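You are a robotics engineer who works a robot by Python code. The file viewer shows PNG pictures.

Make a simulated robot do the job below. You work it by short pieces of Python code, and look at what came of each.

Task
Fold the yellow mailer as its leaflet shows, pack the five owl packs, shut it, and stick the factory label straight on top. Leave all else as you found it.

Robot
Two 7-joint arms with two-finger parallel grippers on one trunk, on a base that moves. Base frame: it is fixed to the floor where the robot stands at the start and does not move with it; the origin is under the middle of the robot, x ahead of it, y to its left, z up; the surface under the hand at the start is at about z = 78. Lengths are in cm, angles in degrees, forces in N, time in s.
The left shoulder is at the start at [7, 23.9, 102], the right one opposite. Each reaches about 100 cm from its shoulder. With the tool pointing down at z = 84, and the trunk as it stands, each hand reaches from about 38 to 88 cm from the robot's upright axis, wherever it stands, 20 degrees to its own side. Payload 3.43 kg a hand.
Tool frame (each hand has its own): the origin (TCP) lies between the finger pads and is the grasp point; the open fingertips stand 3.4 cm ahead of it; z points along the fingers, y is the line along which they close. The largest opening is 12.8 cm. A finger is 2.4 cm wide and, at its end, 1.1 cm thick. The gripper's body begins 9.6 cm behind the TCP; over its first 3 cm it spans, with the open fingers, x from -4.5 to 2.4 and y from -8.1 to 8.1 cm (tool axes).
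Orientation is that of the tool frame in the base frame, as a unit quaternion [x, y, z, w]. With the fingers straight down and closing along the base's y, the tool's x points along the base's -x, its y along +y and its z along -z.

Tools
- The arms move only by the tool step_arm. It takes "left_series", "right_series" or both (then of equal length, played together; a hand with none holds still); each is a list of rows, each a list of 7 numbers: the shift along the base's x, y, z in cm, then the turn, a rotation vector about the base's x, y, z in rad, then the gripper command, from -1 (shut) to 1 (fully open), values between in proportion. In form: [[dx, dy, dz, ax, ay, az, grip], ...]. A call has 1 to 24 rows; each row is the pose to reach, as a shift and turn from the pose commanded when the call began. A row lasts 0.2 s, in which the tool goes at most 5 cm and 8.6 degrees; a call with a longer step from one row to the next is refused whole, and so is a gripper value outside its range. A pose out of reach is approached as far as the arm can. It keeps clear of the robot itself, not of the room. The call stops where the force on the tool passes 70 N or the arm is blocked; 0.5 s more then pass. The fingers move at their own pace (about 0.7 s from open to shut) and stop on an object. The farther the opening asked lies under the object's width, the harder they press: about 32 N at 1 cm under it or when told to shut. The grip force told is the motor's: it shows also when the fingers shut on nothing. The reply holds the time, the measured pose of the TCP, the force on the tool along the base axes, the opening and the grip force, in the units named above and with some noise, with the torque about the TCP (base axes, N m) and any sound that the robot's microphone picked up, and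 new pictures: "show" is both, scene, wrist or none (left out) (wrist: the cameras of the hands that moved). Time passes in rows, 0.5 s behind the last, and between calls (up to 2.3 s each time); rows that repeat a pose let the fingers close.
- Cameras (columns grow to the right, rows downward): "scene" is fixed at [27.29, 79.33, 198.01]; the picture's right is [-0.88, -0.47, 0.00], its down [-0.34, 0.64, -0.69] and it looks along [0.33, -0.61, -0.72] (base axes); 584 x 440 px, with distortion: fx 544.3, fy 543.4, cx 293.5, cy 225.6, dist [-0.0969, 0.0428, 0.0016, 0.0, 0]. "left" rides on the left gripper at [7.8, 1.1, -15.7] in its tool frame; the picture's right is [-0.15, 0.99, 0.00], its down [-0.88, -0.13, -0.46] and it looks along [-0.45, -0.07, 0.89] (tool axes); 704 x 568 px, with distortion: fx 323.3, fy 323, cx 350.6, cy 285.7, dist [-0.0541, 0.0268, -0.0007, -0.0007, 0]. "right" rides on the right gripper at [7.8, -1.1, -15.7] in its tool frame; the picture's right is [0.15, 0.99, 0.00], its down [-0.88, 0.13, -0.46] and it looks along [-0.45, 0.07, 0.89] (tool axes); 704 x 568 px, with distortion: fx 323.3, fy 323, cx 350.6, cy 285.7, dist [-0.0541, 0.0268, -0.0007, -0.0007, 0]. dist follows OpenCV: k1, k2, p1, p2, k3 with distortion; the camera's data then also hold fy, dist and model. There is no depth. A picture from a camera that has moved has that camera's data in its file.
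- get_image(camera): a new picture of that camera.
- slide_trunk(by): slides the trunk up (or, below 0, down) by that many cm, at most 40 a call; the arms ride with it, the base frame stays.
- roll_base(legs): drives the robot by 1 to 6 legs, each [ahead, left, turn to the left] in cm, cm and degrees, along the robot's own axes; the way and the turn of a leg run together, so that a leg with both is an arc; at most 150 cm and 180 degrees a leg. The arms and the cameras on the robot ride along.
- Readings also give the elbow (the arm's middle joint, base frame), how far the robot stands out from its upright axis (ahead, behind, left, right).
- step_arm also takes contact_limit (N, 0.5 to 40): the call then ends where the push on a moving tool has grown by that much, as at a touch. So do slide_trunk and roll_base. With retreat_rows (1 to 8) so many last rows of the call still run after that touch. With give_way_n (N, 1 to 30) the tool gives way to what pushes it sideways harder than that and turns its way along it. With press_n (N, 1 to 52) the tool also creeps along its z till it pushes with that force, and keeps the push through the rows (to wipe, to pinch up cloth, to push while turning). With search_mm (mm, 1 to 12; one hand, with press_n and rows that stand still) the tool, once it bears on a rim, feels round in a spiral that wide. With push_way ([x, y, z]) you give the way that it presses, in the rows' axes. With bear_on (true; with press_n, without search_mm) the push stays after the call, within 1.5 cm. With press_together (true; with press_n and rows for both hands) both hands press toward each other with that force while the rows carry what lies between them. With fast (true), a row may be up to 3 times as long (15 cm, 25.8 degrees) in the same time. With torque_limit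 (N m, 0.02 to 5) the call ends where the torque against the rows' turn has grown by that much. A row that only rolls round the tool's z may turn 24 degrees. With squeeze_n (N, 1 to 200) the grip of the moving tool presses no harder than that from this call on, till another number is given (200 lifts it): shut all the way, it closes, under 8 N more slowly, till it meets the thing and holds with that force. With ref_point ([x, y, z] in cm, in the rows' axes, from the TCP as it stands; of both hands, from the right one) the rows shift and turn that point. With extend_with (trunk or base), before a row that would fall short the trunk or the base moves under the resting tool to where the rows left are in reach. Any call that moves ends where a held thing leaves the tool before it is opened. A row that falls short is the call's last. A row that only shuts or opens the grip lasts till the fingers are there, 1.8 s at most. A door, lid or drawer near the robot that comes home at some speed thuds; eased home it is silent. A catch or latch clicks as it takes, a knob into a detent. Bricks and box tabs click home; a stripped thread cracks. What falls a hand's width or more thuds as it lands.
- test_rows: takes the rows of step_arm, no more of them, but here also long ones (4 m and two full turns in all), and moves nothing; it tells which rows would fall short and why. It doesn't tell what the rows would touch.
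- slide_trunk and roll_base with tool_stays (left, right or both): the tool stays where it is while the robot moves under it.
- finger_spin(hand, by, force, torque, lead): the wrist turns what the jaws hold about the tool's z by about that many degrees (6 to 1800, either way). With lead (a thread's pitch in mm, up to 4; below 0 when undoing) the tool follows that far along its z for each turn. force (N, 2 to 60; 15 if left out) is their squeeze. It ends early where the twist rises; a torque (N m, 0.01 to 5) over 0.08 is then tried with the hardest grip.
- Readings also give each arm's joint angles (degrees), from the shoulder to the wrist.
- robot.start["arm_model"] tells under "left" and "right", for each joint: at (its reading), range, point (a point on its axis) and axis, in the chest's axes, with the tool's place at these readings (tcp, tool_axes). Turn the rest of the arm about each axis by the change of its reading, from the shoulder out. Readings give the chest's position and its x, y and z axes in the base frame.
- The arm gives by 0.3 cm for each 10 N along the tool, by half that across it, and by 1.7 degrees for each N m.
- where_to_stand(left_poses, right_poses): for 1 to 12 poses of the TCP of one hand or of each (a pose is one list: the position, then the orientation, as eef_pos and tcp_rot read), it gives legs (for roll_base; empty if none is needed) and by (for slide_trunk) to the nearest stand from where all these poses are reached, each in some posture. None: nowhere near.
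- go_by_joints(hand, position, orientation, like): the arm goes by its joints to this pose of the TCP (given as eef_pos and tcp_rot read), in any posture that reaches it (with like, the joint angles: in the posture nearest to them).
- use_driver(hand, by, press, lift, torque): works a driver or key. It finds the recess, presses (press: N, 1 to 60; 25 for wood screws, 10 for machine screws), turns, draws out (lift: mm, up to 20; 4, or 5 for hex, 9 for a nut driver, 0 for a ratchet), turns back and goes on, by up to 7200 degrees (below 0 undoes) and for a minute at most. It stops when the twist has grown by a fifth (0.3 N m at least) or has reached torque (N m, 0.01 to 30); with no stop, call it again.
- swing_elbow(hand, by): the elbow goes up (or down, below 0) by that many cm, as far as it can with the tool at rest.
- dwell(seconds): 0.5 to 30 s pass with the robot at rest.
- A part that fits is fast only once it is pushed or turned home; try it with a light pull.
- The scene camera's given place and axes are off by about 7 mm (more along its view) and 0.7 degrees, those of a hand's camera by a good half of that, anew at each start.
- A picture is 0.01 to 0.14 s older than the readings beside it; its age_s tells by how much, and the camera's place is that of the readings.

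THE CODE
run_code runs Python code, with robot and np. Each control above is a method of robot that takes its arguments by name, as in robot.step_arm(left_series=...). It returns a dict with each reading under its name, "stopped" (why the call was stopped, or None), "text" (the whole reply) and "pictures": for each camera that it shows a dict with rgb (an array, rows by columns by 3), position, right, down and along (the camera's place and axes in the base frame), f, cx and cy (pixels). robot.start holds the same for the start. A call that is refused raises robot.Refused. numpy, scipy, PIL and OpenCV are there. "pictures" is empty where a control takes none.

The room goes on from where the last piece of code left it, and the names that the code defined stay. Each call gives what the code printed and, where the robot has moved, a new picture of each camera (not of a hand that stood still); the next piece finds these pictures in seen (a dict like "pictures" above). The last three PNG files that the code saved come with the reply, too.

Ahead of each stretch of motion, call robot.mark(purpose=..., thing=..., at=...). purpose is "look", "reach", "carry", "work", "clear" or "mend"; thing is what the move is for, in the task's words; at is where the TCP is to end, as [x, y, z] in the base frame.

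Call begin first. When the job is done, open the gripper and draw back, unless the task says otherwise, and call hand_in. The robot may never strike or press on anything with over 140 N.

Request:
begin()

```text
The code runs in /workdir/runs/start0.
clock: 0.0
left_eef_pos: [50.4, 13.9, 104.89]
left_tcp_rot: [0.0, 1.0, 0.0, -0.001]
left_contact_force: [-1.6, -0.5, 0.1]
left_moment: [-0.01, 0.01, -0.03]
left_gripper_width: 12.78
left_grip_force: 0.0
left_joint angles: [105.4, 30.9, -66.4, 106.4, -66.6, 115.1, -96.3]
left_elbow: [43.51, 43.29, 113.18]
right_eef_pos: [47.25, -22.43, 107.73]
right_tcp_rot: [0.0, 1.0, 0.001, -0.001]
right_contact_force: [0.6, -0.1, -0.2]
right_moment: [-0.01, 0.0, -0.01]
right_gripper_width: 12.8
right_grip_force: 0.2
right_joint angles: [112.3, 42.8, -70.0, 110.5, -59.9, 115.1, -102.4]
right_elbow: [37.45, -50.95, 115.61]
trunk travel left (down, up): [-50.0, 44.0]
robot x, y, heading: [-0.22, 0.07, -0.1]
stands out: [55.1, 29.9, 51.2, 58.7]
chest position: [0.35, -0.18, 101.99]
chest axes: [[1.0, 0.0, -0.004], [0.0, 1.0, 0.0004], [0.004, -0.0004, 1.0]]
at 0 s; pictures: scene, right, left
```

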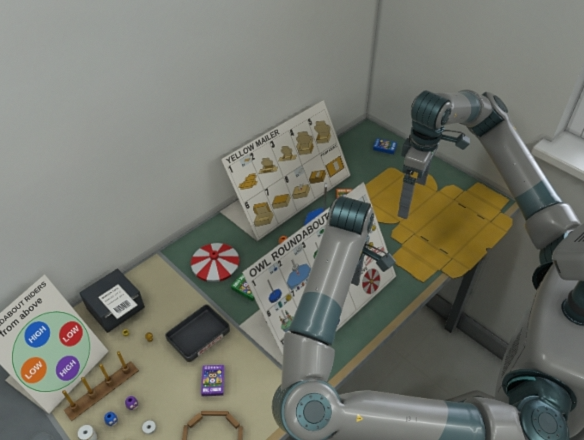

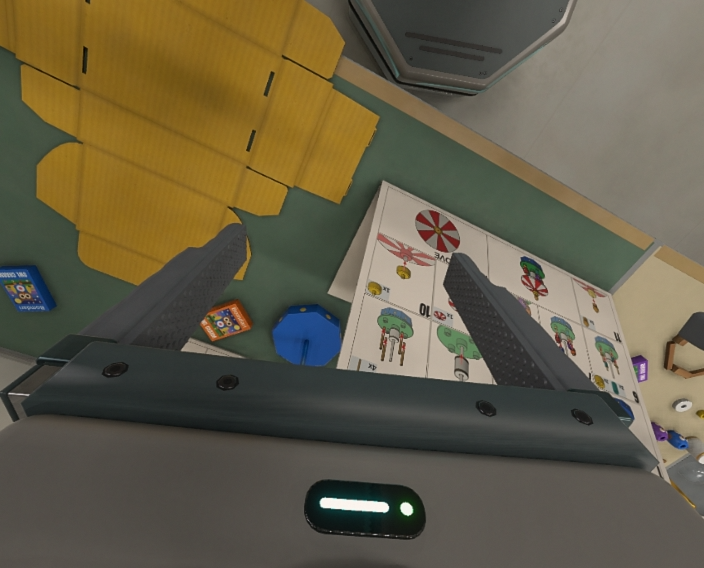

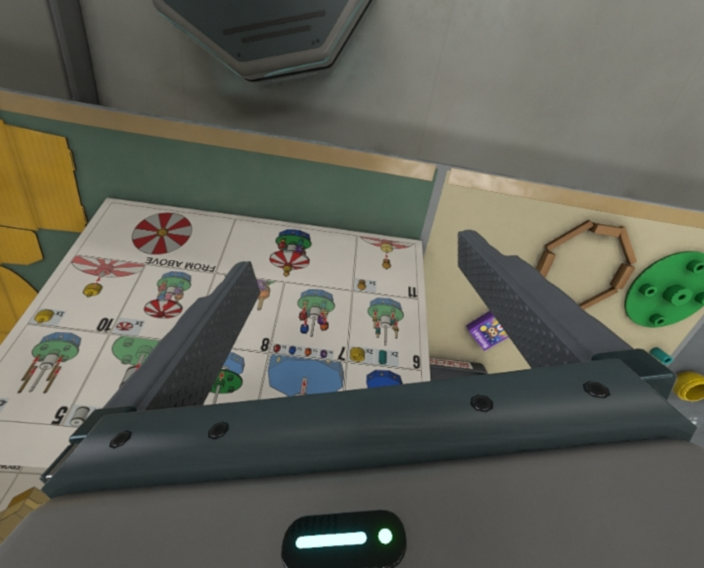

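```python
import cv2, numpy as np
from PIL import Image
print(robot.start.keys())
print({k:(v if k!='rgb' else v.shape) for k,v in robot.start['pictures']['scene'].items()})
P=robot.start['pictures']
for k in P: Image.fromarray(P[k]['rgb']).save(f'start_{k}.png')
def crop(im,x0,y0,x1,y1,s,name):
    c=im[y0:y1,x0:x1]
    c=cv2.resize(c,None,fx=s,fy=s,interpolation=cv2.INTER_CUBIC)
    Image.fromarray(c).save(name)
crop(P['scene']['rgb'],210,90,370,250,7,'a.png')
crop(P['scene']['rgb'],330,110,530,300,5,'b.png')
crop(P['scene']['rgb'],0,220,300,440,4,'c.png')
print(robot.start['arm_model'])
```

```text
dict_keys(['stopped', 'text', 'clock', 'left_eef_pos', 'left_tcp_rot', 'left_contact_force', 'left_moment', 'left_gripper_width', 'left_grip_force', 'left_joint angles', 'left_elbow', 'right_eef_pos', 'right_tcp_rot', 'right_contact_force', 'right_moment', 'right_gripper_width', 'right_grip_force', 'right_joint angles', 'right_elbow', 'trunk travel left (down, up)', 'robot x, y, heading', 'stands out', 'chest position', 'chest axes', 'pictures', 'arm_model'])
{'position': array([ 27.29,  79.33, 198.01]), 'right': array([-0.8811, -0.473 ,  0.    ]), 'down': array([-0.3426,  0.6382, -0.6894]), 'along': array([ 0.3261, -0.6075, -0.7243]), 'f': 544.3, 'cx': 293.5, 'cy': 225.6, 'fy': 543.4, 'dist': array([-0.0969,  0.0428,  0.0016,  0.    ,  0.    ]), 'model': 'radial', 'age_s': 0.023, 'rgb': (440, 584, 3)}
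{'left': {'at': [105.39, 30.86, -66.44, 106.43, -66.56, 115.12, -96.35], 'range': [[-66.0, 170.0], [-23.0, 147.0], [-147.0, 147.0], [2.0, 144.0], [-164.0, 164.0], [-115.0, 115.0], [-172.0, 172.0]], 'point': [[6.59, 16.37, 0.06], [6.59, 23.98, 0.05], [17.22, 30.58, 3.02], [43.14, 43.39, 11.62], [47.09, 34.58, 17.4], [49.32, 13.99, 27.14], [49.35, 13.99, 21.64]], 'axis': [[0.0, -1.0, 0.0004], [-0.2692, 0.0004, 0.9631], [-0.8267, -0.513, -0.2309], [0.4442, -0.3434, -0.8275], [-0.0972, 0.8997, -0.4256], [0.9938, 0.1107, 0.0069], [-0.007, 0.0004, 1.0]], 'slides': [False, False, False, False, False, False, False], 'tcp': [49.48, 13.98, 3.54], 'tool_axes': [[-1.0, -0.0001, -0.007], [-0.0001, 1.0, -0.0004], [0.007, -0.0004, -1.0]]}, 'right': {'at': [112.26, 42.76, -69.98, 110.51, -59.85, 115.12, -102.39], 'range': [[-66.0, 170.0], [-23.0, 147.0], [-147.0, 147.0], [2.0, 144.0], [-164.0, 164.0], [-115.0, 115.0], [-172.0, 172.0]], 'point': [[6.59, -16.29, 0.07], [6.59, -23.91, 0.07], [15.31, -32.63, 3.68], [37.15, -50.74, 13.94], [41.81, -42.5, 20.03], [46.2, -22.26, 29.79], [46.23, -22.26, 24.29]], 'axis': [[0.0, -1.0, 0.0004], [0.3826, -0.0003, -0.9239], [0.6783, -0.6788, 0.2811], [-0.5742, -0.2511, 0.7793], [0.1917, 0.8841, 0.4261], [-0.9767, 0.2147, -0.006], [0.0063, 0.0005, -1.0]], 'slides': [False, False, False, False, False, False, False], 'tcp': [46.35, -22.25, 6.19], 'tool_axes': [[-1.0, 0.0001, -0.0063], [0.0001, 1.0, 0.0005], [0.0063, 0.0005, -1.0]]}}
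at 0 s; pictures: a.png, b.png, c.png
```

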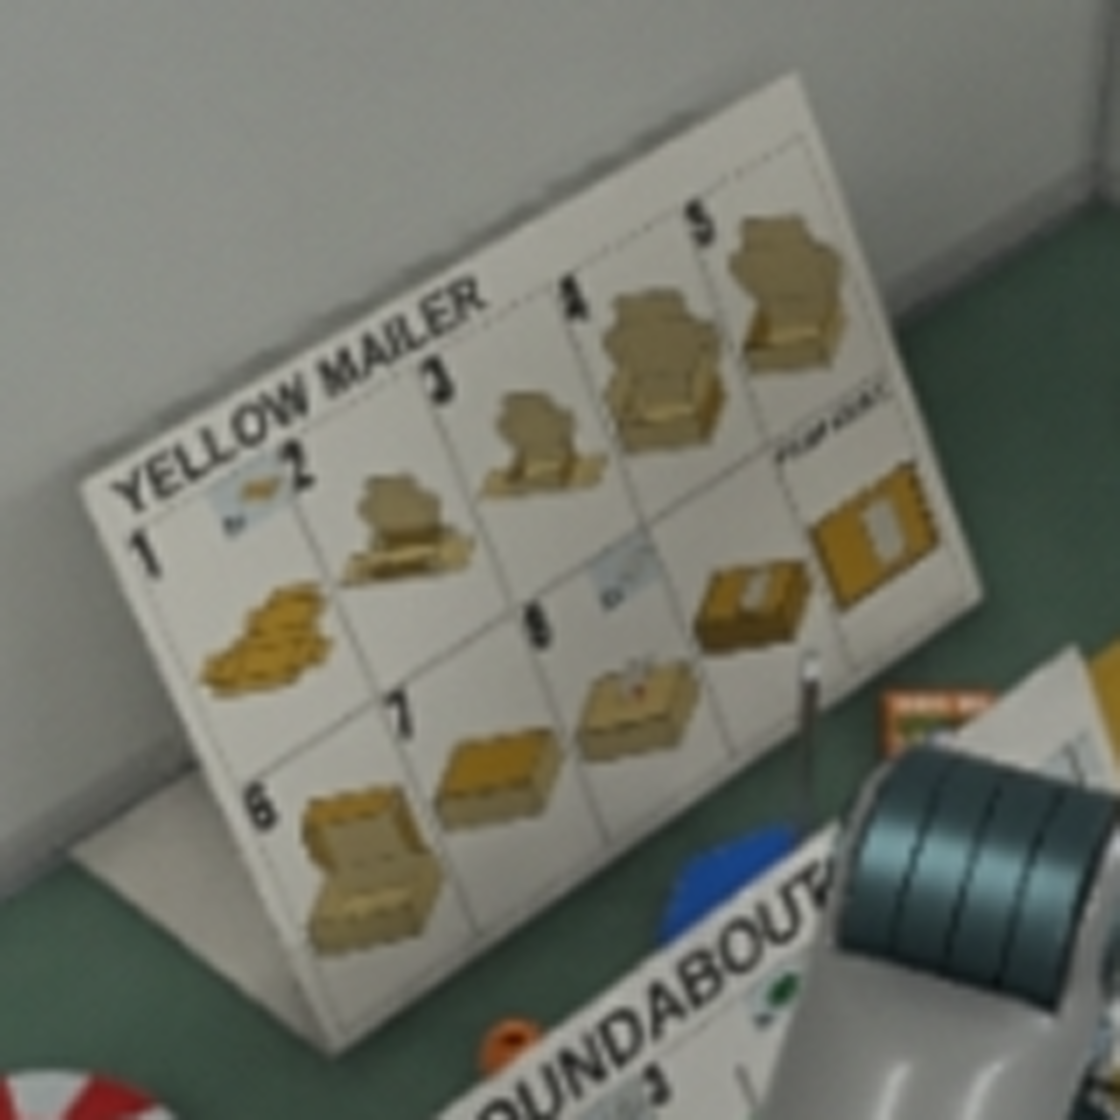

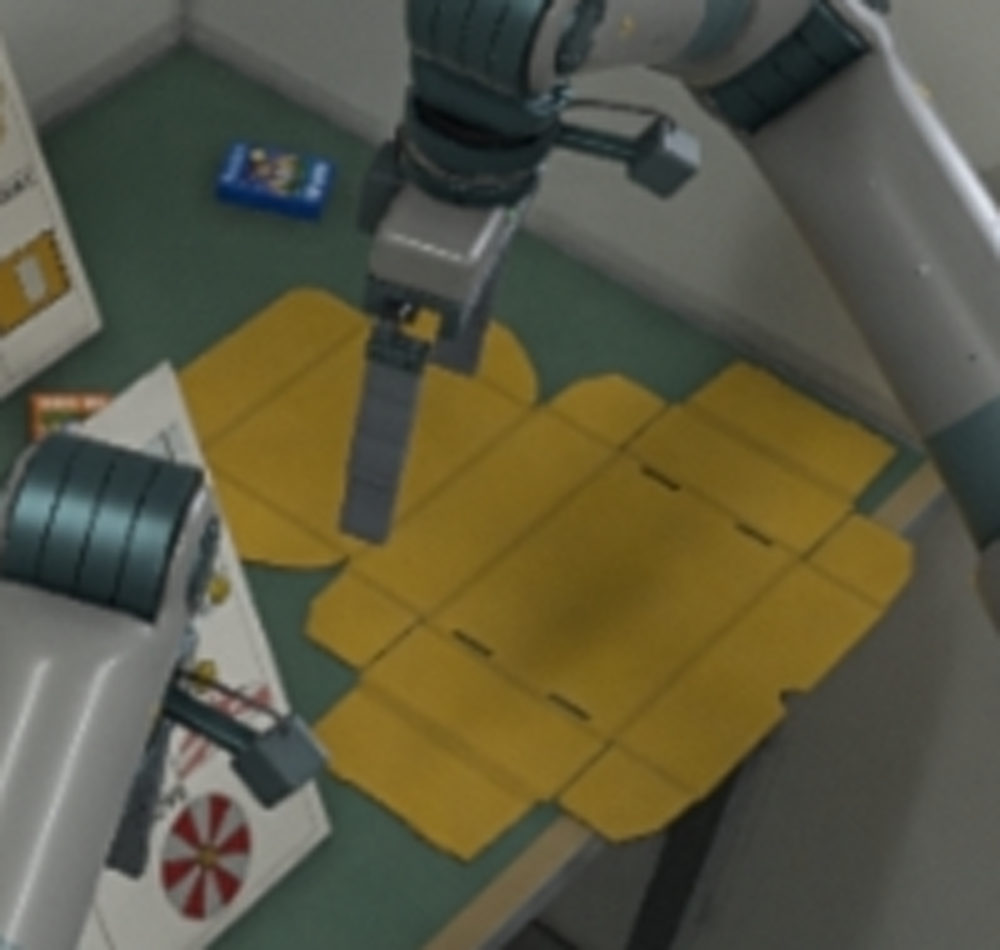

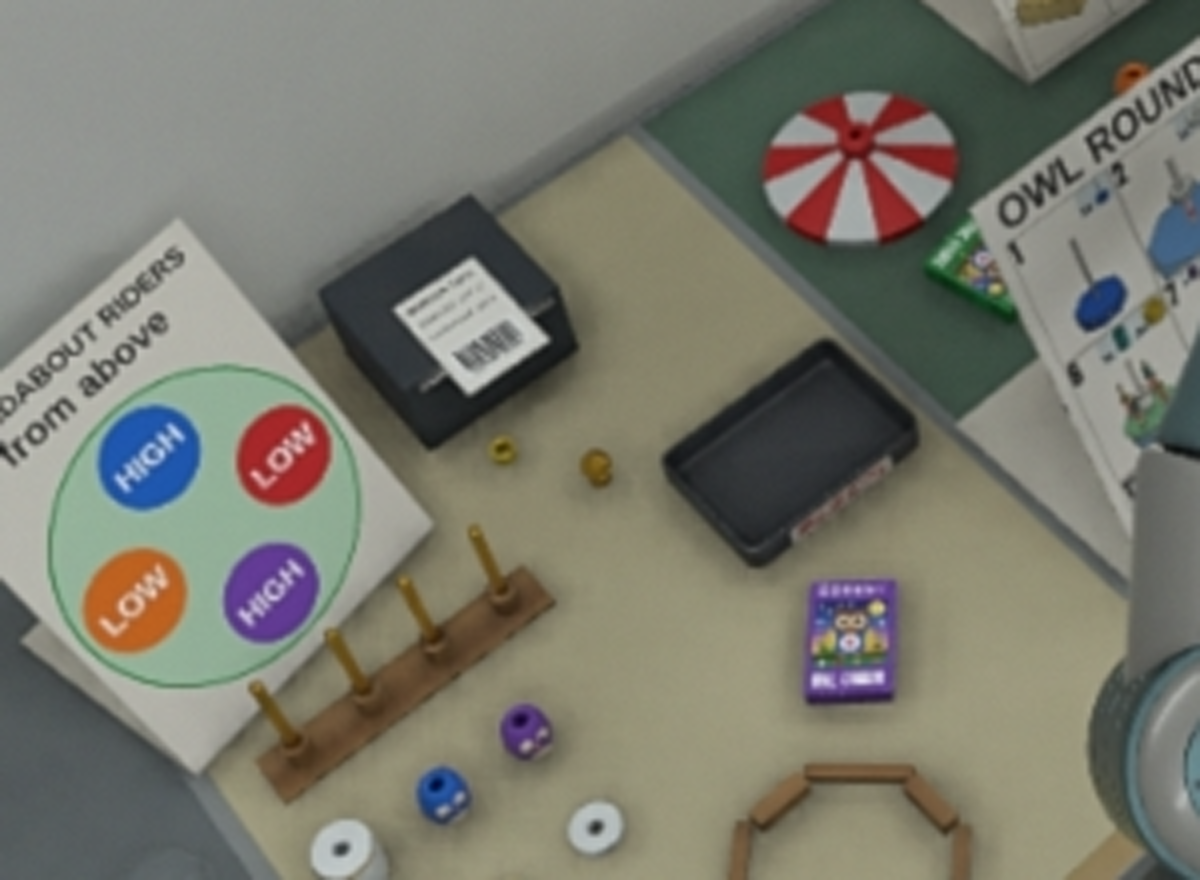

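```python
from scipy.spatial.transform import Rotation as Rot
def camK(c):
    return np.array([[c['f'],0,c['cx']],[0,c.get('fy',c['f']),c['cy']],[0,0,1.]]), np.array(c['dist'],float)
def camR(c): return np.array([c['right'],c['down'],c['along']],float)
def proj(c,pts):
    pts=np.atleast_2d(np.array(pts,float))
    pc=(pts-c['position'])@camR(c).T
    K,d=camK(c)
    z=pc[:,2]; x=pc[:,0]/z; y=pc[:,1]/z
    r2=x*x+y*y
    f=1+d[0]*r2+d[1]*r2*r2+d[4]*r2**3
    xd=x*f+2*d[2]*x*y+d[3]*(r2+2*x*x); yd=y*f+d[2]*(r2+2*y*y)+2*d[3]*x*y
    uv=np.stack([K[0,0]*xd+K[0,2],K[1,1]*yd+K[1,2]],1)
    uv[(z<=0.1)|(r2>4)]=-1e4
    return uv
def ray(c,u,v):
    K,d=camK(c)
    p=cv2.undistortPointsIter(np.array([[[u,v]]],float),K,d,None,None,(cv2.TERM_CRITERIA_COUNT|cv2.TERM_CRITERIA_EPS,50,1e-9))[0,0]
    r=camR(c).T@np.array([p[0],p[1],1.]); return r/np.linalg.norm(r)
def bp(c,u,v,z=78.):
    r=ray(c,u,v); o=np.array(c['position']); return o+r*(z-o[2])/r[2]
def tri(obs):
    A=np.zeros((3,3));b=np.zeros(3)
    for c,u,v in obs:
        r=ray(c,u,v);M=np.eye(3)-np.outer(r,r);A+=M;b+=M@c['position']
    p=np.linalg.solve(A,b)
    res=[np.linalg.norm(np.cross(p-c['position'],ray(c,u,v))) for c,u,v in obs]
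    return p,res
def ortho(c,x0,x1,y0,y1,z=78.,s=10,name=None,grid=10):
    # picture: up=+x, left=+y
    xs=np.arange(x1,x0,-1/s); ys=np.arange(y1,y0,-1/s)
    X,Y=np.meshgrid(xs,ys,indexing='ij')
    uv=proj(c,np.stack([X.ravel(),Y.ravel(),np.full(X.size,z)],1)).astype(np.float32)
    im=cv2.remap(c['rgb'],uv[:,0].reshape(X.shape),uv[:,1].reshape(X.shape),cv2.INTER_CUBIC)
    im=np.ascontiguousarray(im)
    if grid:
        ov=im.copy()
        for x in np.arange(np.ceil(x0/grid)*grid,x1,grid):
            r=int(round((x1-x)*s)); cv2.line(ov,(0,r),(im.shape[1],r),(255,255,255),1); cv2.putText(im,f'{x:g}',(2,r-2),0,0.45,(0,255,255),1); cv2.putText(ov,f'{x:g}',(2,r-2),0,0.45,(0,255,255),1)
        for y in np.arange(np.ceil(y0/grid)*grid,y1,grid):
            q=int(round((y1-y)*s)); cv2.line(ov,(q,0),(q,im.shape[0]),(255,255,255),1); cv2.putText(im,f'{y:g}',(q+2,12),0,0.45,(0,255,255),1); cv2.putText(ov,f'{y:g}',(q+2,12),0,0.45,(0,255,255),1)
        im=cv2.addWeighted(im,0.7,ov,0.3,0)
    if name: Image.fromarray(im).save(name)
    return im
ortho(P['scene'],20,120,-70,90,s=8,name='a.png')
ortho(P['right'],20,110,-70,30,s=11,name='b.png')
ortho(P['left'],20,110,-30,90,s=10,name='c.png')
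print(P['right']['position'],P['left']['position'])
```

```text
[ 39.37 -23.38 123.29] [ 42.44  15.1  120.77]
at 0 s; pictures: a.png, b.png, c.png
```

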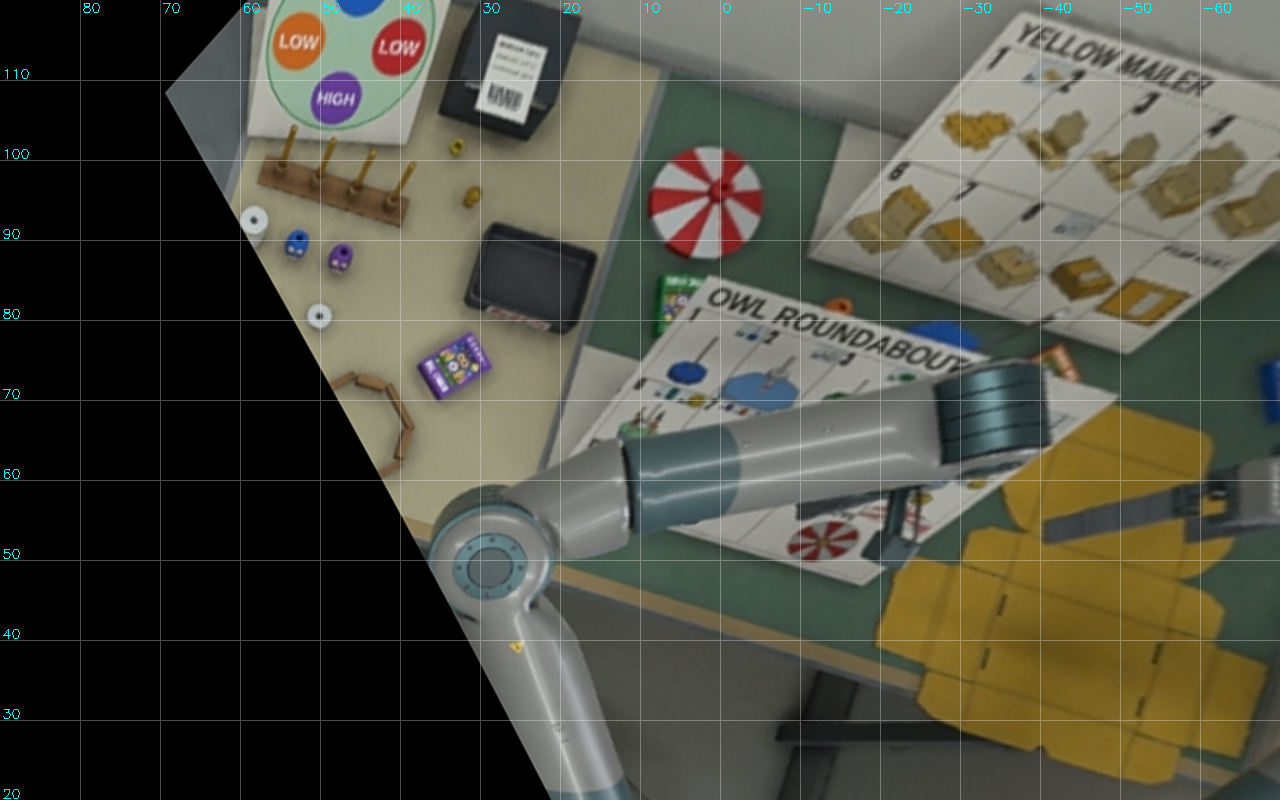

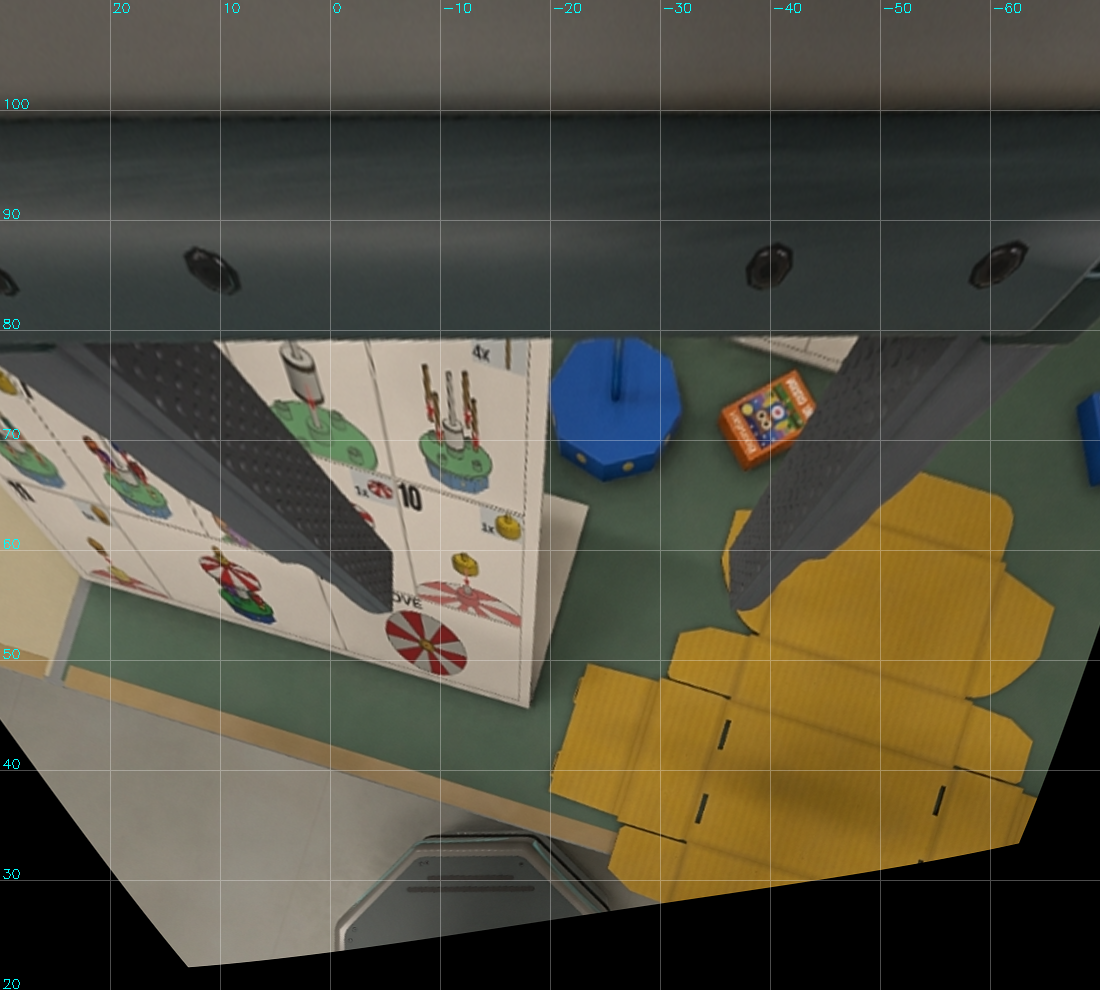

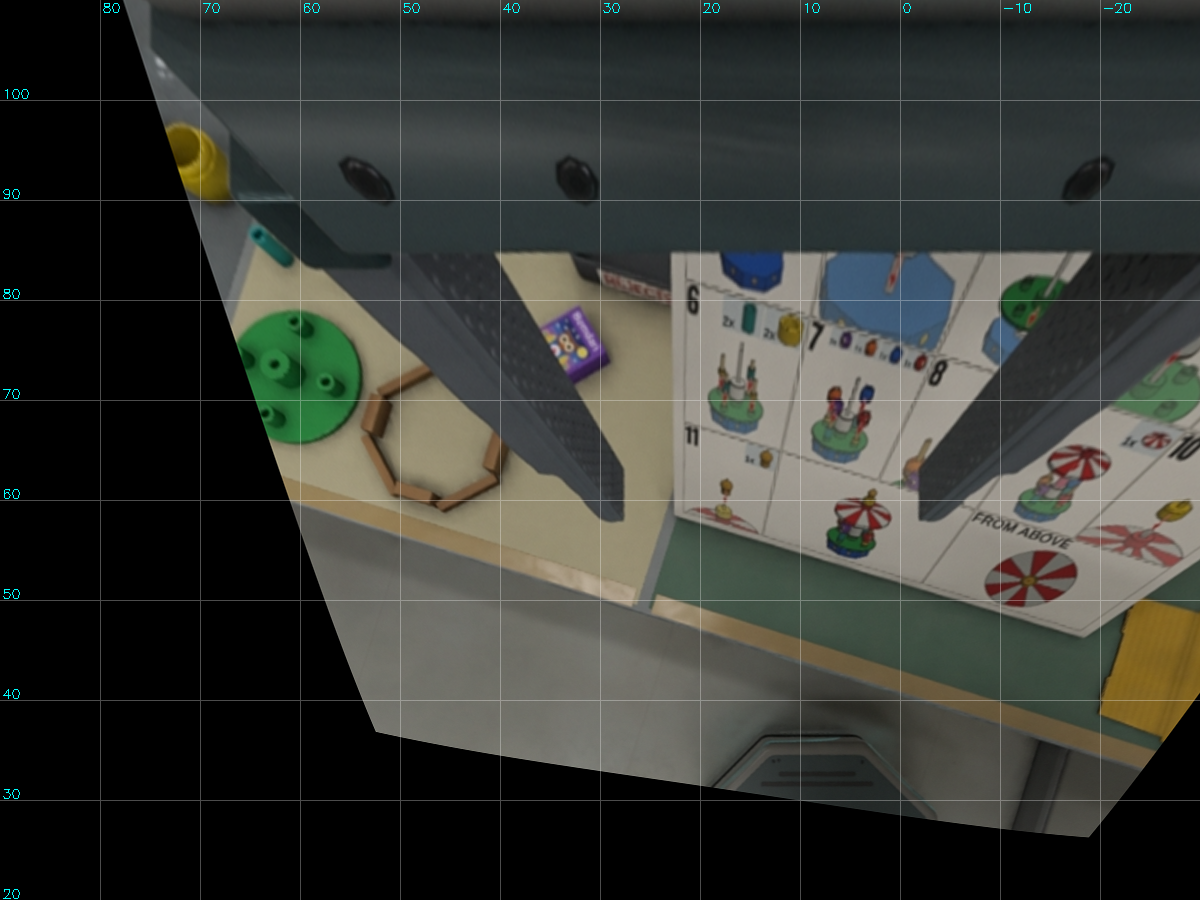

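```python
def snap(cam,n=6):
    cs=[robot.get_image(camera=cam)['pictures'][cam] for i in range(n)]
    c=dict(cs[-1]); c['rgb']=np.clip(np.mean([k['rgb'].astype(float) for k in cs],0)+0.5,0,255).astype(np.uint8)
    if cam!='scene':
        for key in ('position','right','down','along'): c[key]=np.mean([k[key] for k in cs],0)
    return c
S0=snap('scene',16); R0=snap('right',6); L0=snap('left',6)
print(robot.get_image(camera='scene')['text'])
TH=np.radians(-17.5)
def setT(th):
    global TH,RT
    TH=th; RT=np.array([[np.cos(th),-np.sin(th),0],[np.sin(th),np.cos(th),0],[0,0,1]])
setT(TH)
def toT(c):
    d=dict(c)
    for k in ('position','right','down','along'): d[k]=RT.T@np.array(c[k])
    return d
ortho(toT(S0),25,115,-75,35,s=11,name='a.png',grid=5)
ortho(toT(R0),35,95,-70,10,s=15,name='b.png',grid=5)
crop(S0['rgb'],330,20,584,440,3,'c.png')
```

```text
taken
at 0 s; pictures: a.png, b.png, c.png
```

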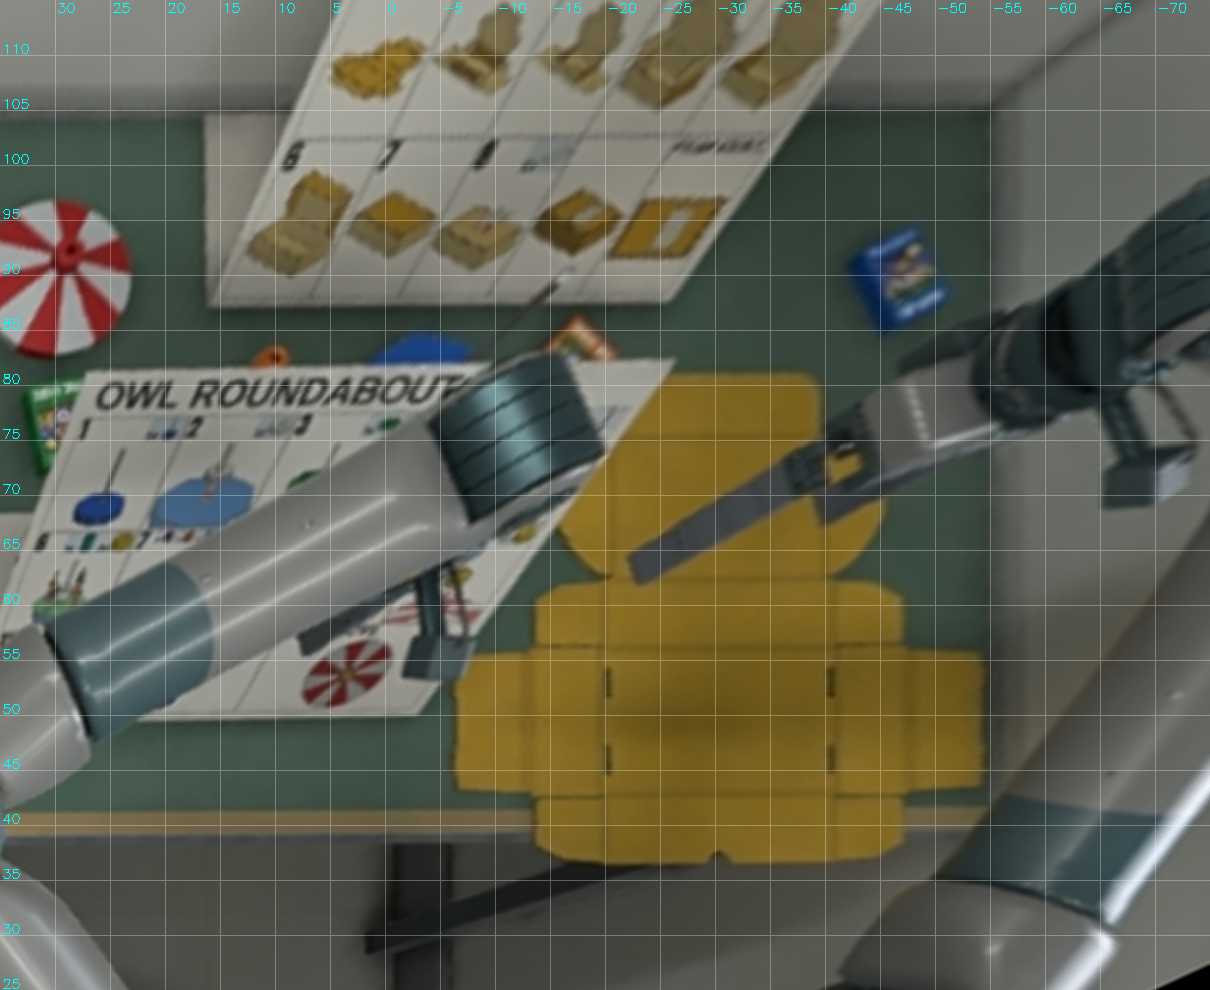

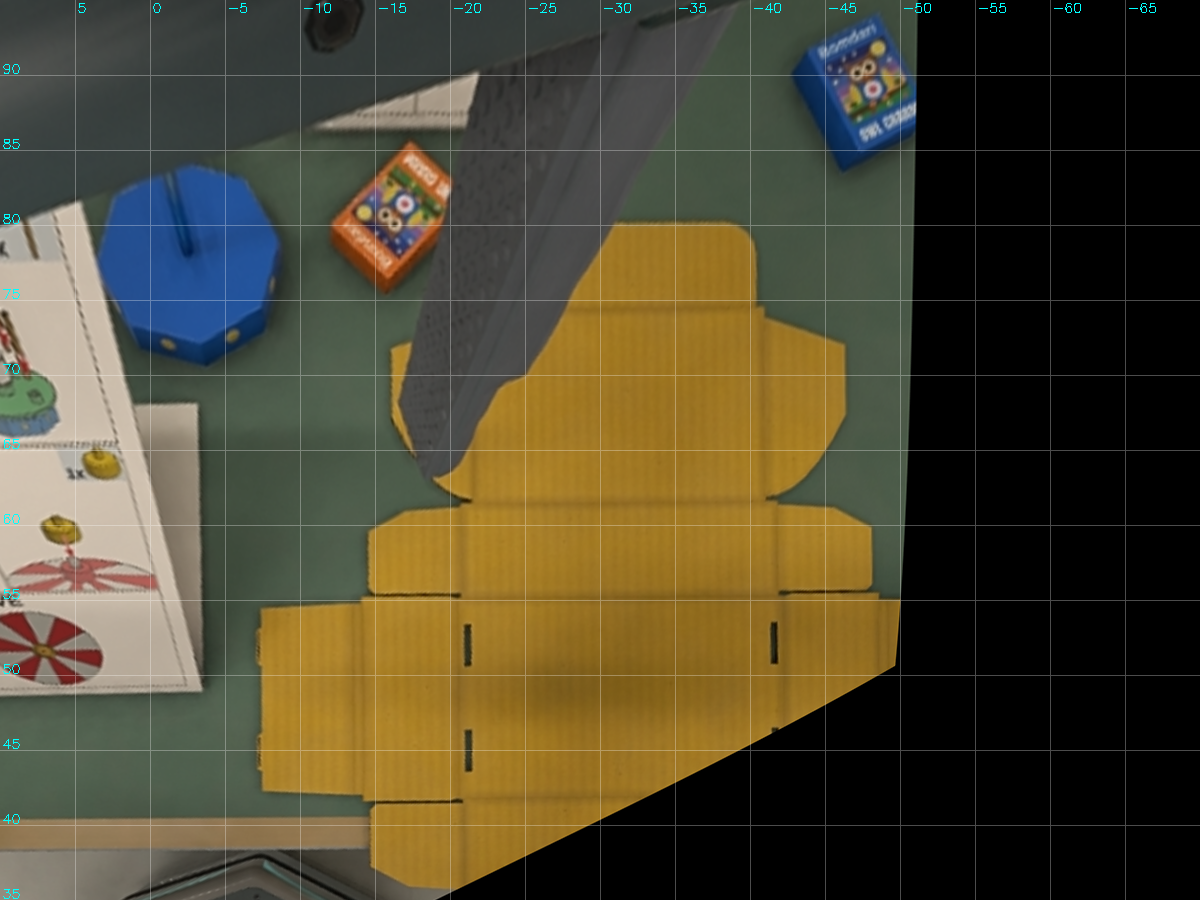

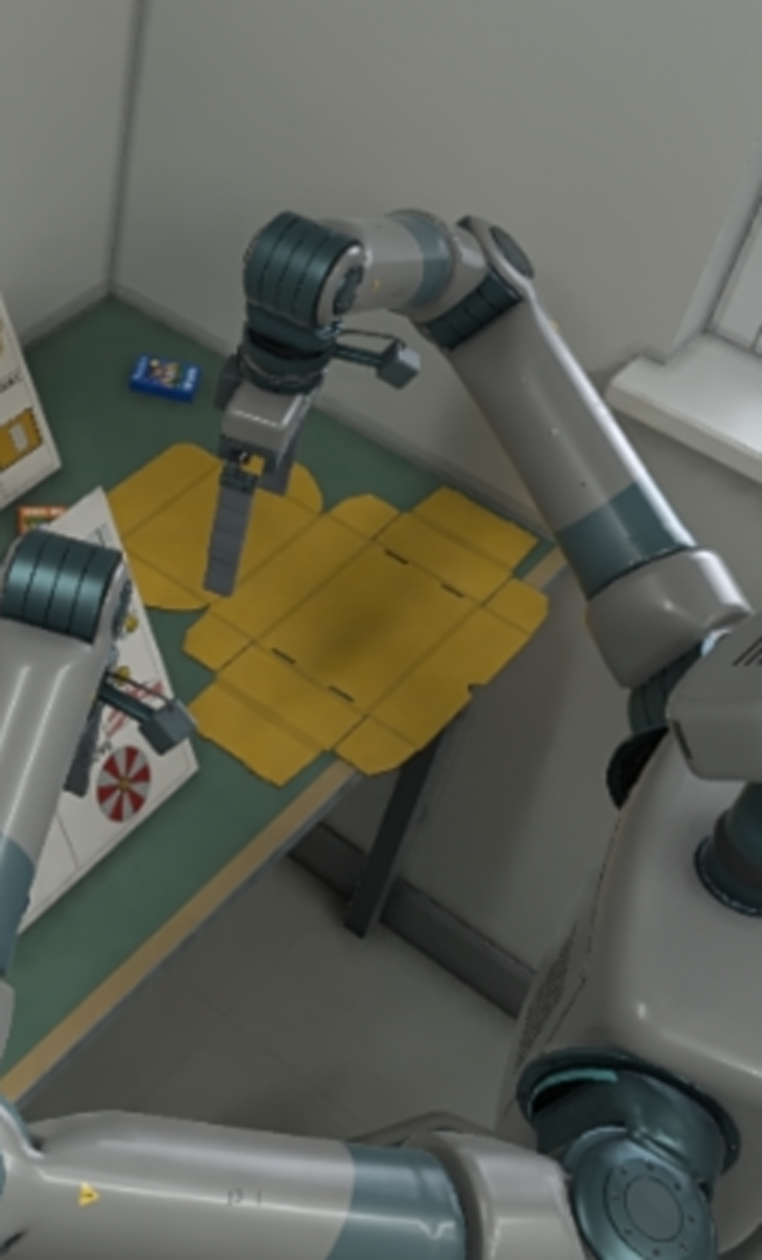

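```python
def rectify(c,corners,W,H,name):
    K,d=camK(c)
    und=cv2.undistortPoints(np.array(corners,float)[:,None],K,d)[:,0]
    Hm=cv2.getPerspectiveTransform(np.float32([[0,0],[W,0],[W,H],[0,H]]),und.astype(np.float32))
    U,V=np.meshgrid(np.arange(W),np.arange(H))
    q=np.stack([U.ravel(),V.ravel(),np.ones(U.size)],1)@Hm.T
    q=q/q[:,2:]
    pts=c['position']+100*q@camR(c)
    uv=proj(c,pts).astype(np.float32)
    im=cv2.remap(c['rgb'],uv[:,0].reshape(U.shape),uv[:,1].reshape(U.shape),cv2.INTER_LANCZOS4)
    Image.fromarray(im).save(name); return im
im=rectify(S0,[(210+80/7-.5,90+475/7-.5),(210+797/7-.5,90+70/7-.5),(210+983/7-.5,90+598/7-.5),(210+332/7-.5,90+1057/7-.5)],1400,990,'a.png')
```

```text
at 0 s; pictures: a.png
```

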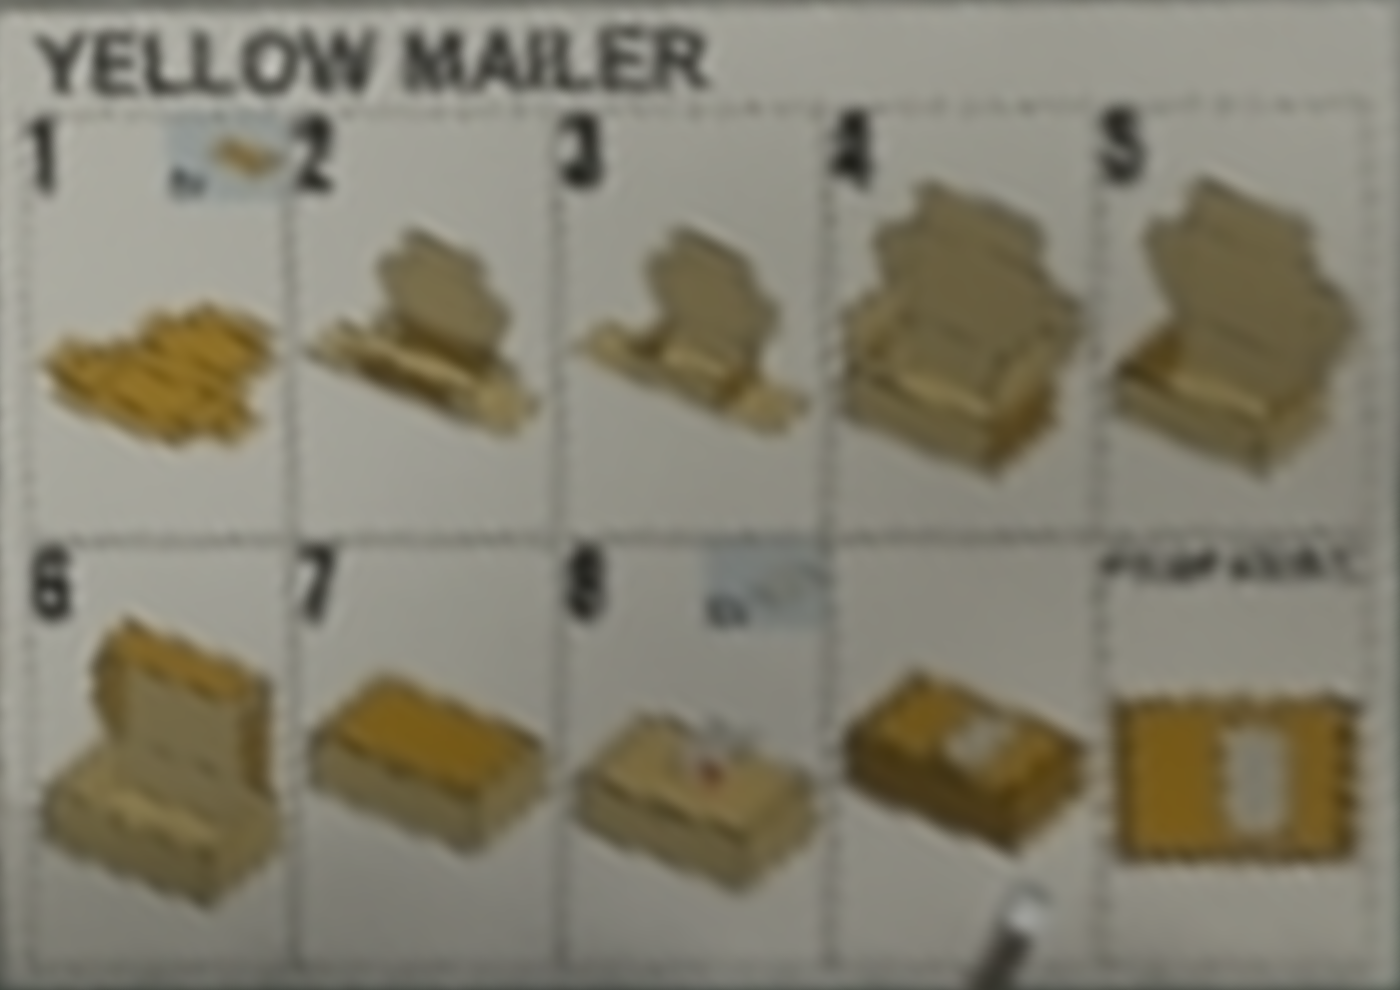

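```python
import time
r=robot.test_rows(right_series=[[-10,-15,-10,0,0,0,1],[-12,-20,-22,0,0,0,1]],left_series=[[0,0,0,0,0,0,1],[-10,-45,-5,0,0,0,1]])
print(r)
ST,RTc,LT=toT(S0),toT(R0),toT(L0)
crop(S0['rgb'],440,60,584,240,6,'a.png')
crop(R0['rgb'],0,0,400,320,3,'b.png')
crop(S0['rgb'],230,170,410,380,5,'c.png')
```

```text
{'stopped': None, 'text': "left hand would fall short: row 2 (row 2: the arm would meet the robot's body; short by 2.1 cm and 0.0 degrees; no clear posture reaches the last pose from here; it does with the base 7.1 cm ahead and -7.1 to the left and the trunk moved by -15.0; it does with the tool turned by [-21.0, -21.0, 0.0] degrees about the base axes; with extend_with the robot looks for a place from which the rows are in reach)", 'left hand would fall short': "row 2 (row 2: the arm would meet the robot's body; short by 2.1 cm and 0.0 degrees; no clear posture reaches the last pose from here; it does with the base 7.1 cm ahead and -7.1 to the left and the trunk moved by -15.0; it does with the tool turned by [-21.0, -21.0, 0.0] degrees about the base axes; with extend_with the robot looks for a place from which the rows are in reach)", 'pictures': {}}
at 0 s; pictures: scene, a.png, b.png, c.png
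```

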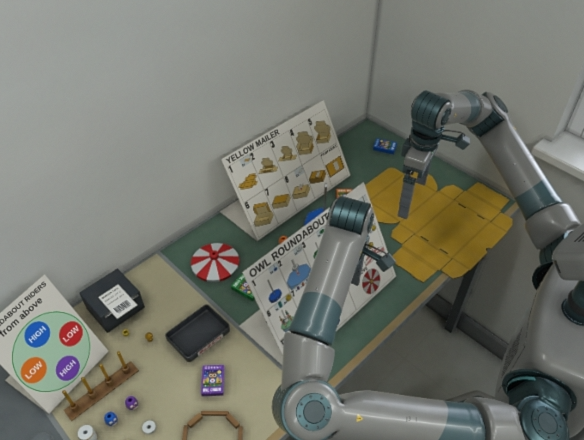

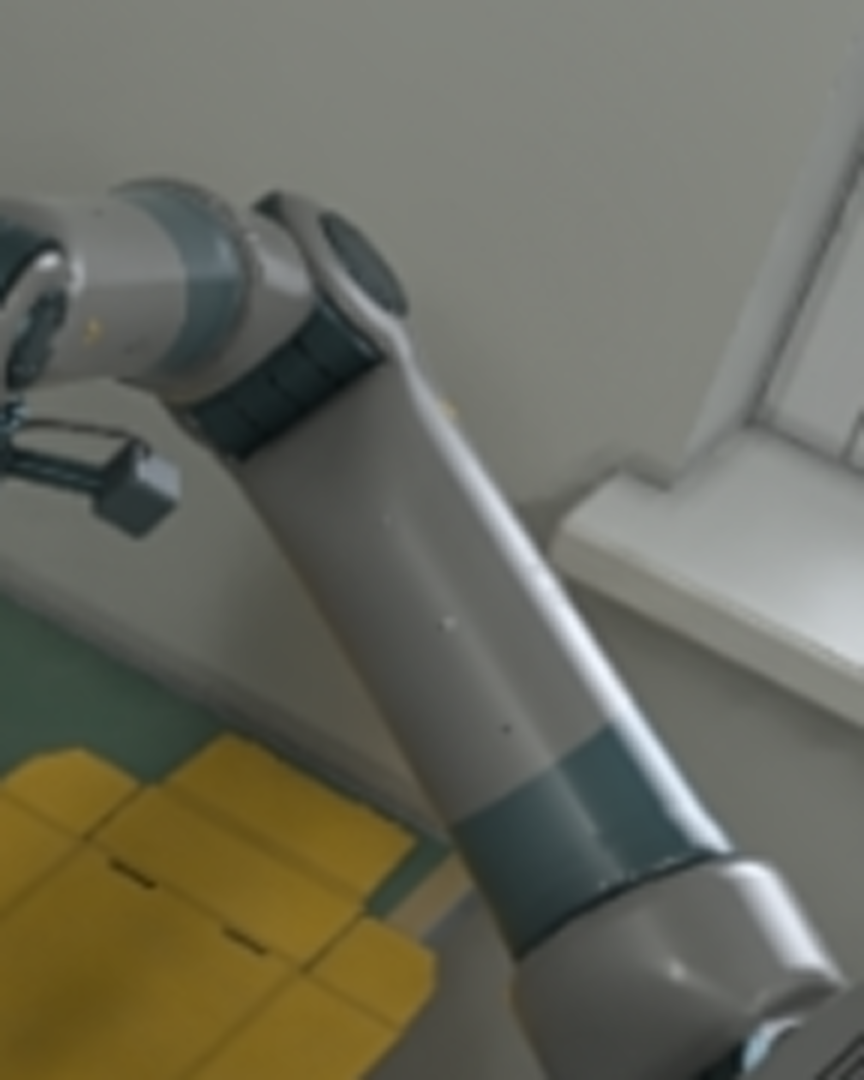

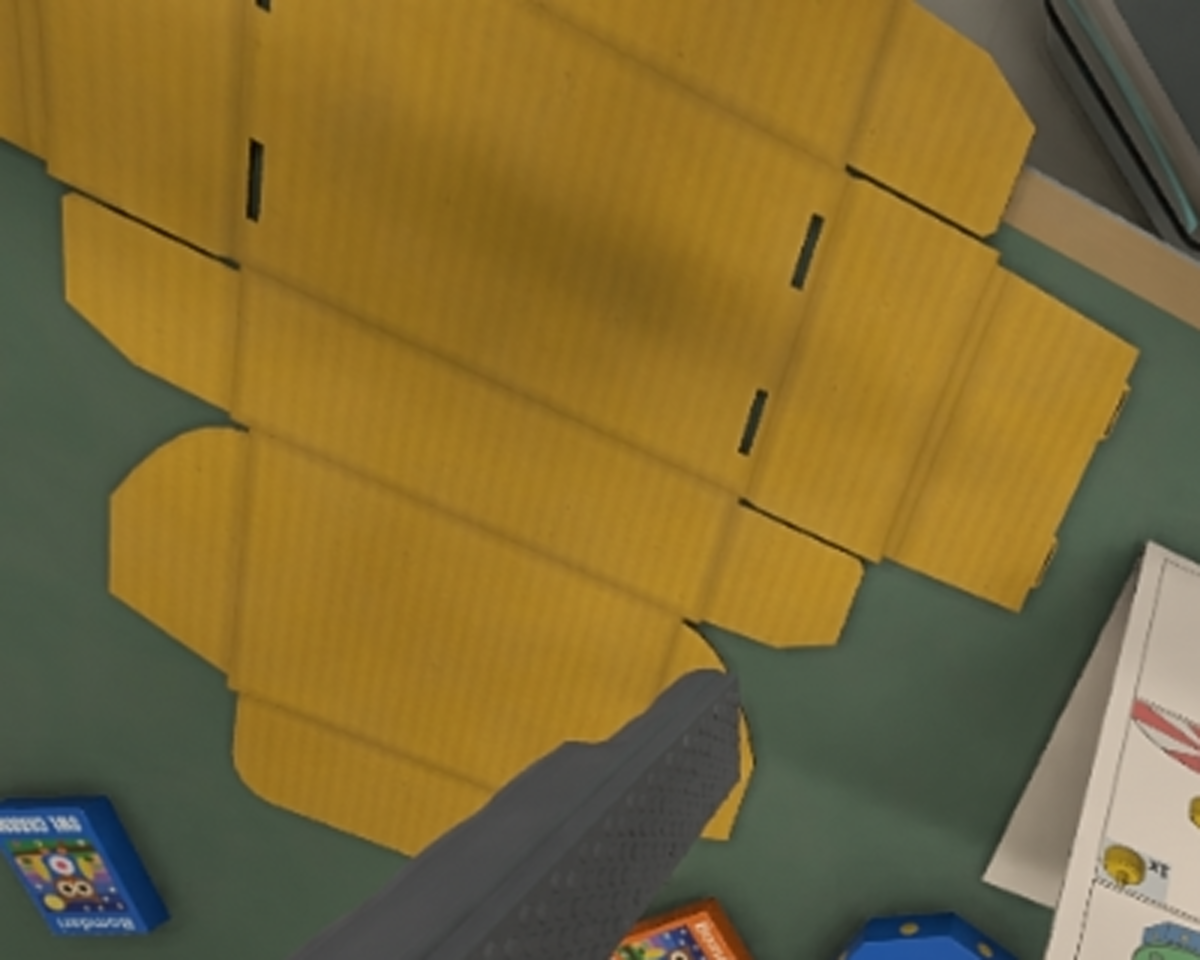

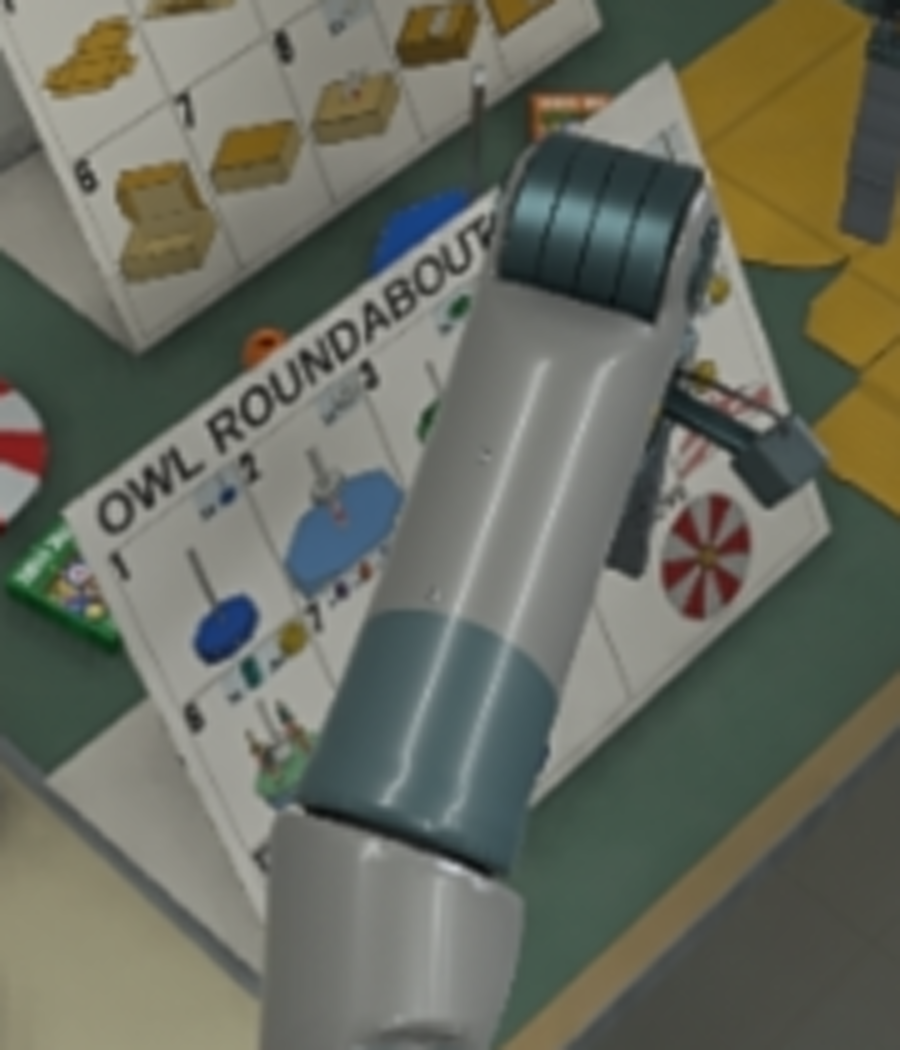

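```python
np.set_printoptions(precision=2,suppress=True,linewidth=160)
def bpp(c,u,v,axis,val):
    r=ray(c,u,v); o=np.array(c['position']); return o+r*(val-o[axis])/r[axis]
def cp(x0,y0,s,x,y): return (x0+(x+.5)/s-.5,y0+(y+.5)/s-.5)
print('owl leaflet bottom right',bp(ST,*cp(230,170,5,832,530)), bp(RTc,*cp(0,0,3,1148,542)))
print('owl top right',bpp(ST,*cp(230,170,5,667,62),1,-2.6),'top left',bpp(ST,*cp(230,170,5,62,512),1,39.4))
print('yellow leaflet',bp(ST,*cp(210,90,7,983,598)),bp(ST,*cp(210,90,7,332,1057)))
print('top',bpp(ST,*cp(210,90,7,797,70),1,-26),bpp(ST,*cp(210,90,7,80,475),1,16))
print('skirting floor',bp(ST,*cp(330,20,3,500,1000),z=0),bp(ST,*cp(330,20,3,400,925),z=0),bp(ST,*cp(330,20,3,295,860),z=0))
print('leg',bp(ST,*cp(330,20,3,360,937),z=0))
for v in (-56,-58,-60):
    print(v,'sill back corner',bpp(ST,*cp(440,60,6,622,470),1,v),'corner line',bpp(ST,*cp(330,20,3,140,0),1,v))
print('table corner',bp(ST,*cp(330,20,3,110,292)))
z=bpp(ST,*cp(440,60,6,622,470),1,-57)[2]
print('sill front corner',bp(ST,*cp(440,60,6,560,522),z=z))
AM=robot.start['arm_model']
def fk(hand,q,chest=None):
    m=AM[hand]; R=np.eye(3); t=np.zeros(3); pts=[]; axs=[]
    for i in range(7):
        p=np.array(m['point'][i]); a=np.array(m['axis'][i]); a=a/np.linalg.norm(a)
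        pts.append(R@p+t); axs.append(R@a)
        Ri=Rot.from_rotvec(a*np.radians(q[i]-m['at'][i])).as_matrix()
        t=R@(p-Ri@p)+t; R=R@Ri
    tcp=R@np.array(m['tcp'])+t; Rt=R@np.array(m['tool_axes']).T
    pts=np.array(pts); axs=np.array(axs)
    if chest is not None:
        cpos,cR=chest; pts=pts@cR.T+cpos; tcp=cR@tcp+cpos; Rt=cR@Rt; axs=axs@cR.T
    return tcp,Rt,pts,axs
def chest_of(r): return np.array(r['chest position']),np.array(r['chest axes']).T
for h in ('left','right'):
    print(fk(h,robot.start[h+'_joint angles'],chest_of(robot.start))[:3])
    print(fk(h,[0,0,0,0,0,0,0])[:3])
```

```text
owl leaflet bottom right [49.97 -2.96 78.  ] [49.02 -3.44 78.  ]
owl top right [ 65.02  -2.6  103.77] top left [ 64.08  39.4  103.95]
yellow leaflet [ 87.55 -25.79  78.  ] [87.13 16.16 78.  ]
top [101.23 -26.   101.15] [100.71  16.   101.72]
skirting floor [ 25.69 -57.06   0.  ] [ 42.66 -57.46   0.  ] [ 60.17 -55.89   0.  ]
leg [ 45.59 -51.66   0.  ]
-56 sill back corner [ 41.29 -56.   103.26] corner line [106.24 -56.   116.56]
-58 sill back corner [ 41.85 -58.   101.9 ] corner line [107.73 -58.   115.39]
-60 sill back corner [ 42.41 -60.   100.55] corner line [109.21 -60.   114.23]
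table corner [105.47 -55.38  78.  ]
sill front corner [ 41.69 -50.88 102.58]
(array([ 49.87,  13.82, 105.37]), array([[-1., -0.,  0.],
       [-0.,  1., -0.],
       [-0., -0., -1.]]), array([[  6.94,  16.19, 102.03],
       [  6.94,  23.8 , 102.02],
       [ 17.58,  30.41, 104.95],
       [ 43.52,  43.23, 113.46],
       [ 47.5 ,  34.43, 119.23],
       [ 49.78,  13.85, 128.97],
       [ 49.8 ,  13.84, 123.47]]))
(array([   7.01,   23.95, -100.04]), array([[-1.,  0.,  0.],
       [ 0.,  1., -0.],
       [-0., -0., -1.]]), array([[  6.59,  16.37,   0.06],
       [  6.58,  23.98,   0.06],
       [  6.64,  23.98, -12.8 ],
       [ 10.03,  23.97, -42.77],
       [  6.81,  23.96, -53.56],
       [  6.9 ,  23.95, -76.44],
       [  6.93,  23.96, -81.94]]))
(array([ 46.75, -22.46, 108.01]), array([[-1.,  0.,  0.],
       [ 0.,  1.,  0.],
       [-0.,  0., -1.]]), array([[  6.94, -16.47, 102.03],
       [  6.94, -24.09, 102.02],
       [ 15.67, -32.82, 105.6 ],
       [ 37.53, -50.95, 115.77],
       [ 42.22, -42.72, 121.85],
       [ 46.66, -22.49, 131.61],
       [ 46.68, -22.48, 126.11]]))
(array([   7.  ,  -23.95, -100.04]), array([[-1., -0.,  0.],
       [-0.,  1., -0.],
       [-0., -0., -1.]]), array([[  6.59, -16.29,   0.07],
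       [  6.59, -23.91,   0.07],
       [  6.64, -23.91, -12.78],
       [ 10.02, -23.93, -42.75],
       [  6.8 , -23.93, -53.54],
       [  6.89, -23.94, -76.44],
       [  6.92, -23.95, -81.94]]))
at 0 s; pictures: none, as the robot has not moved
```

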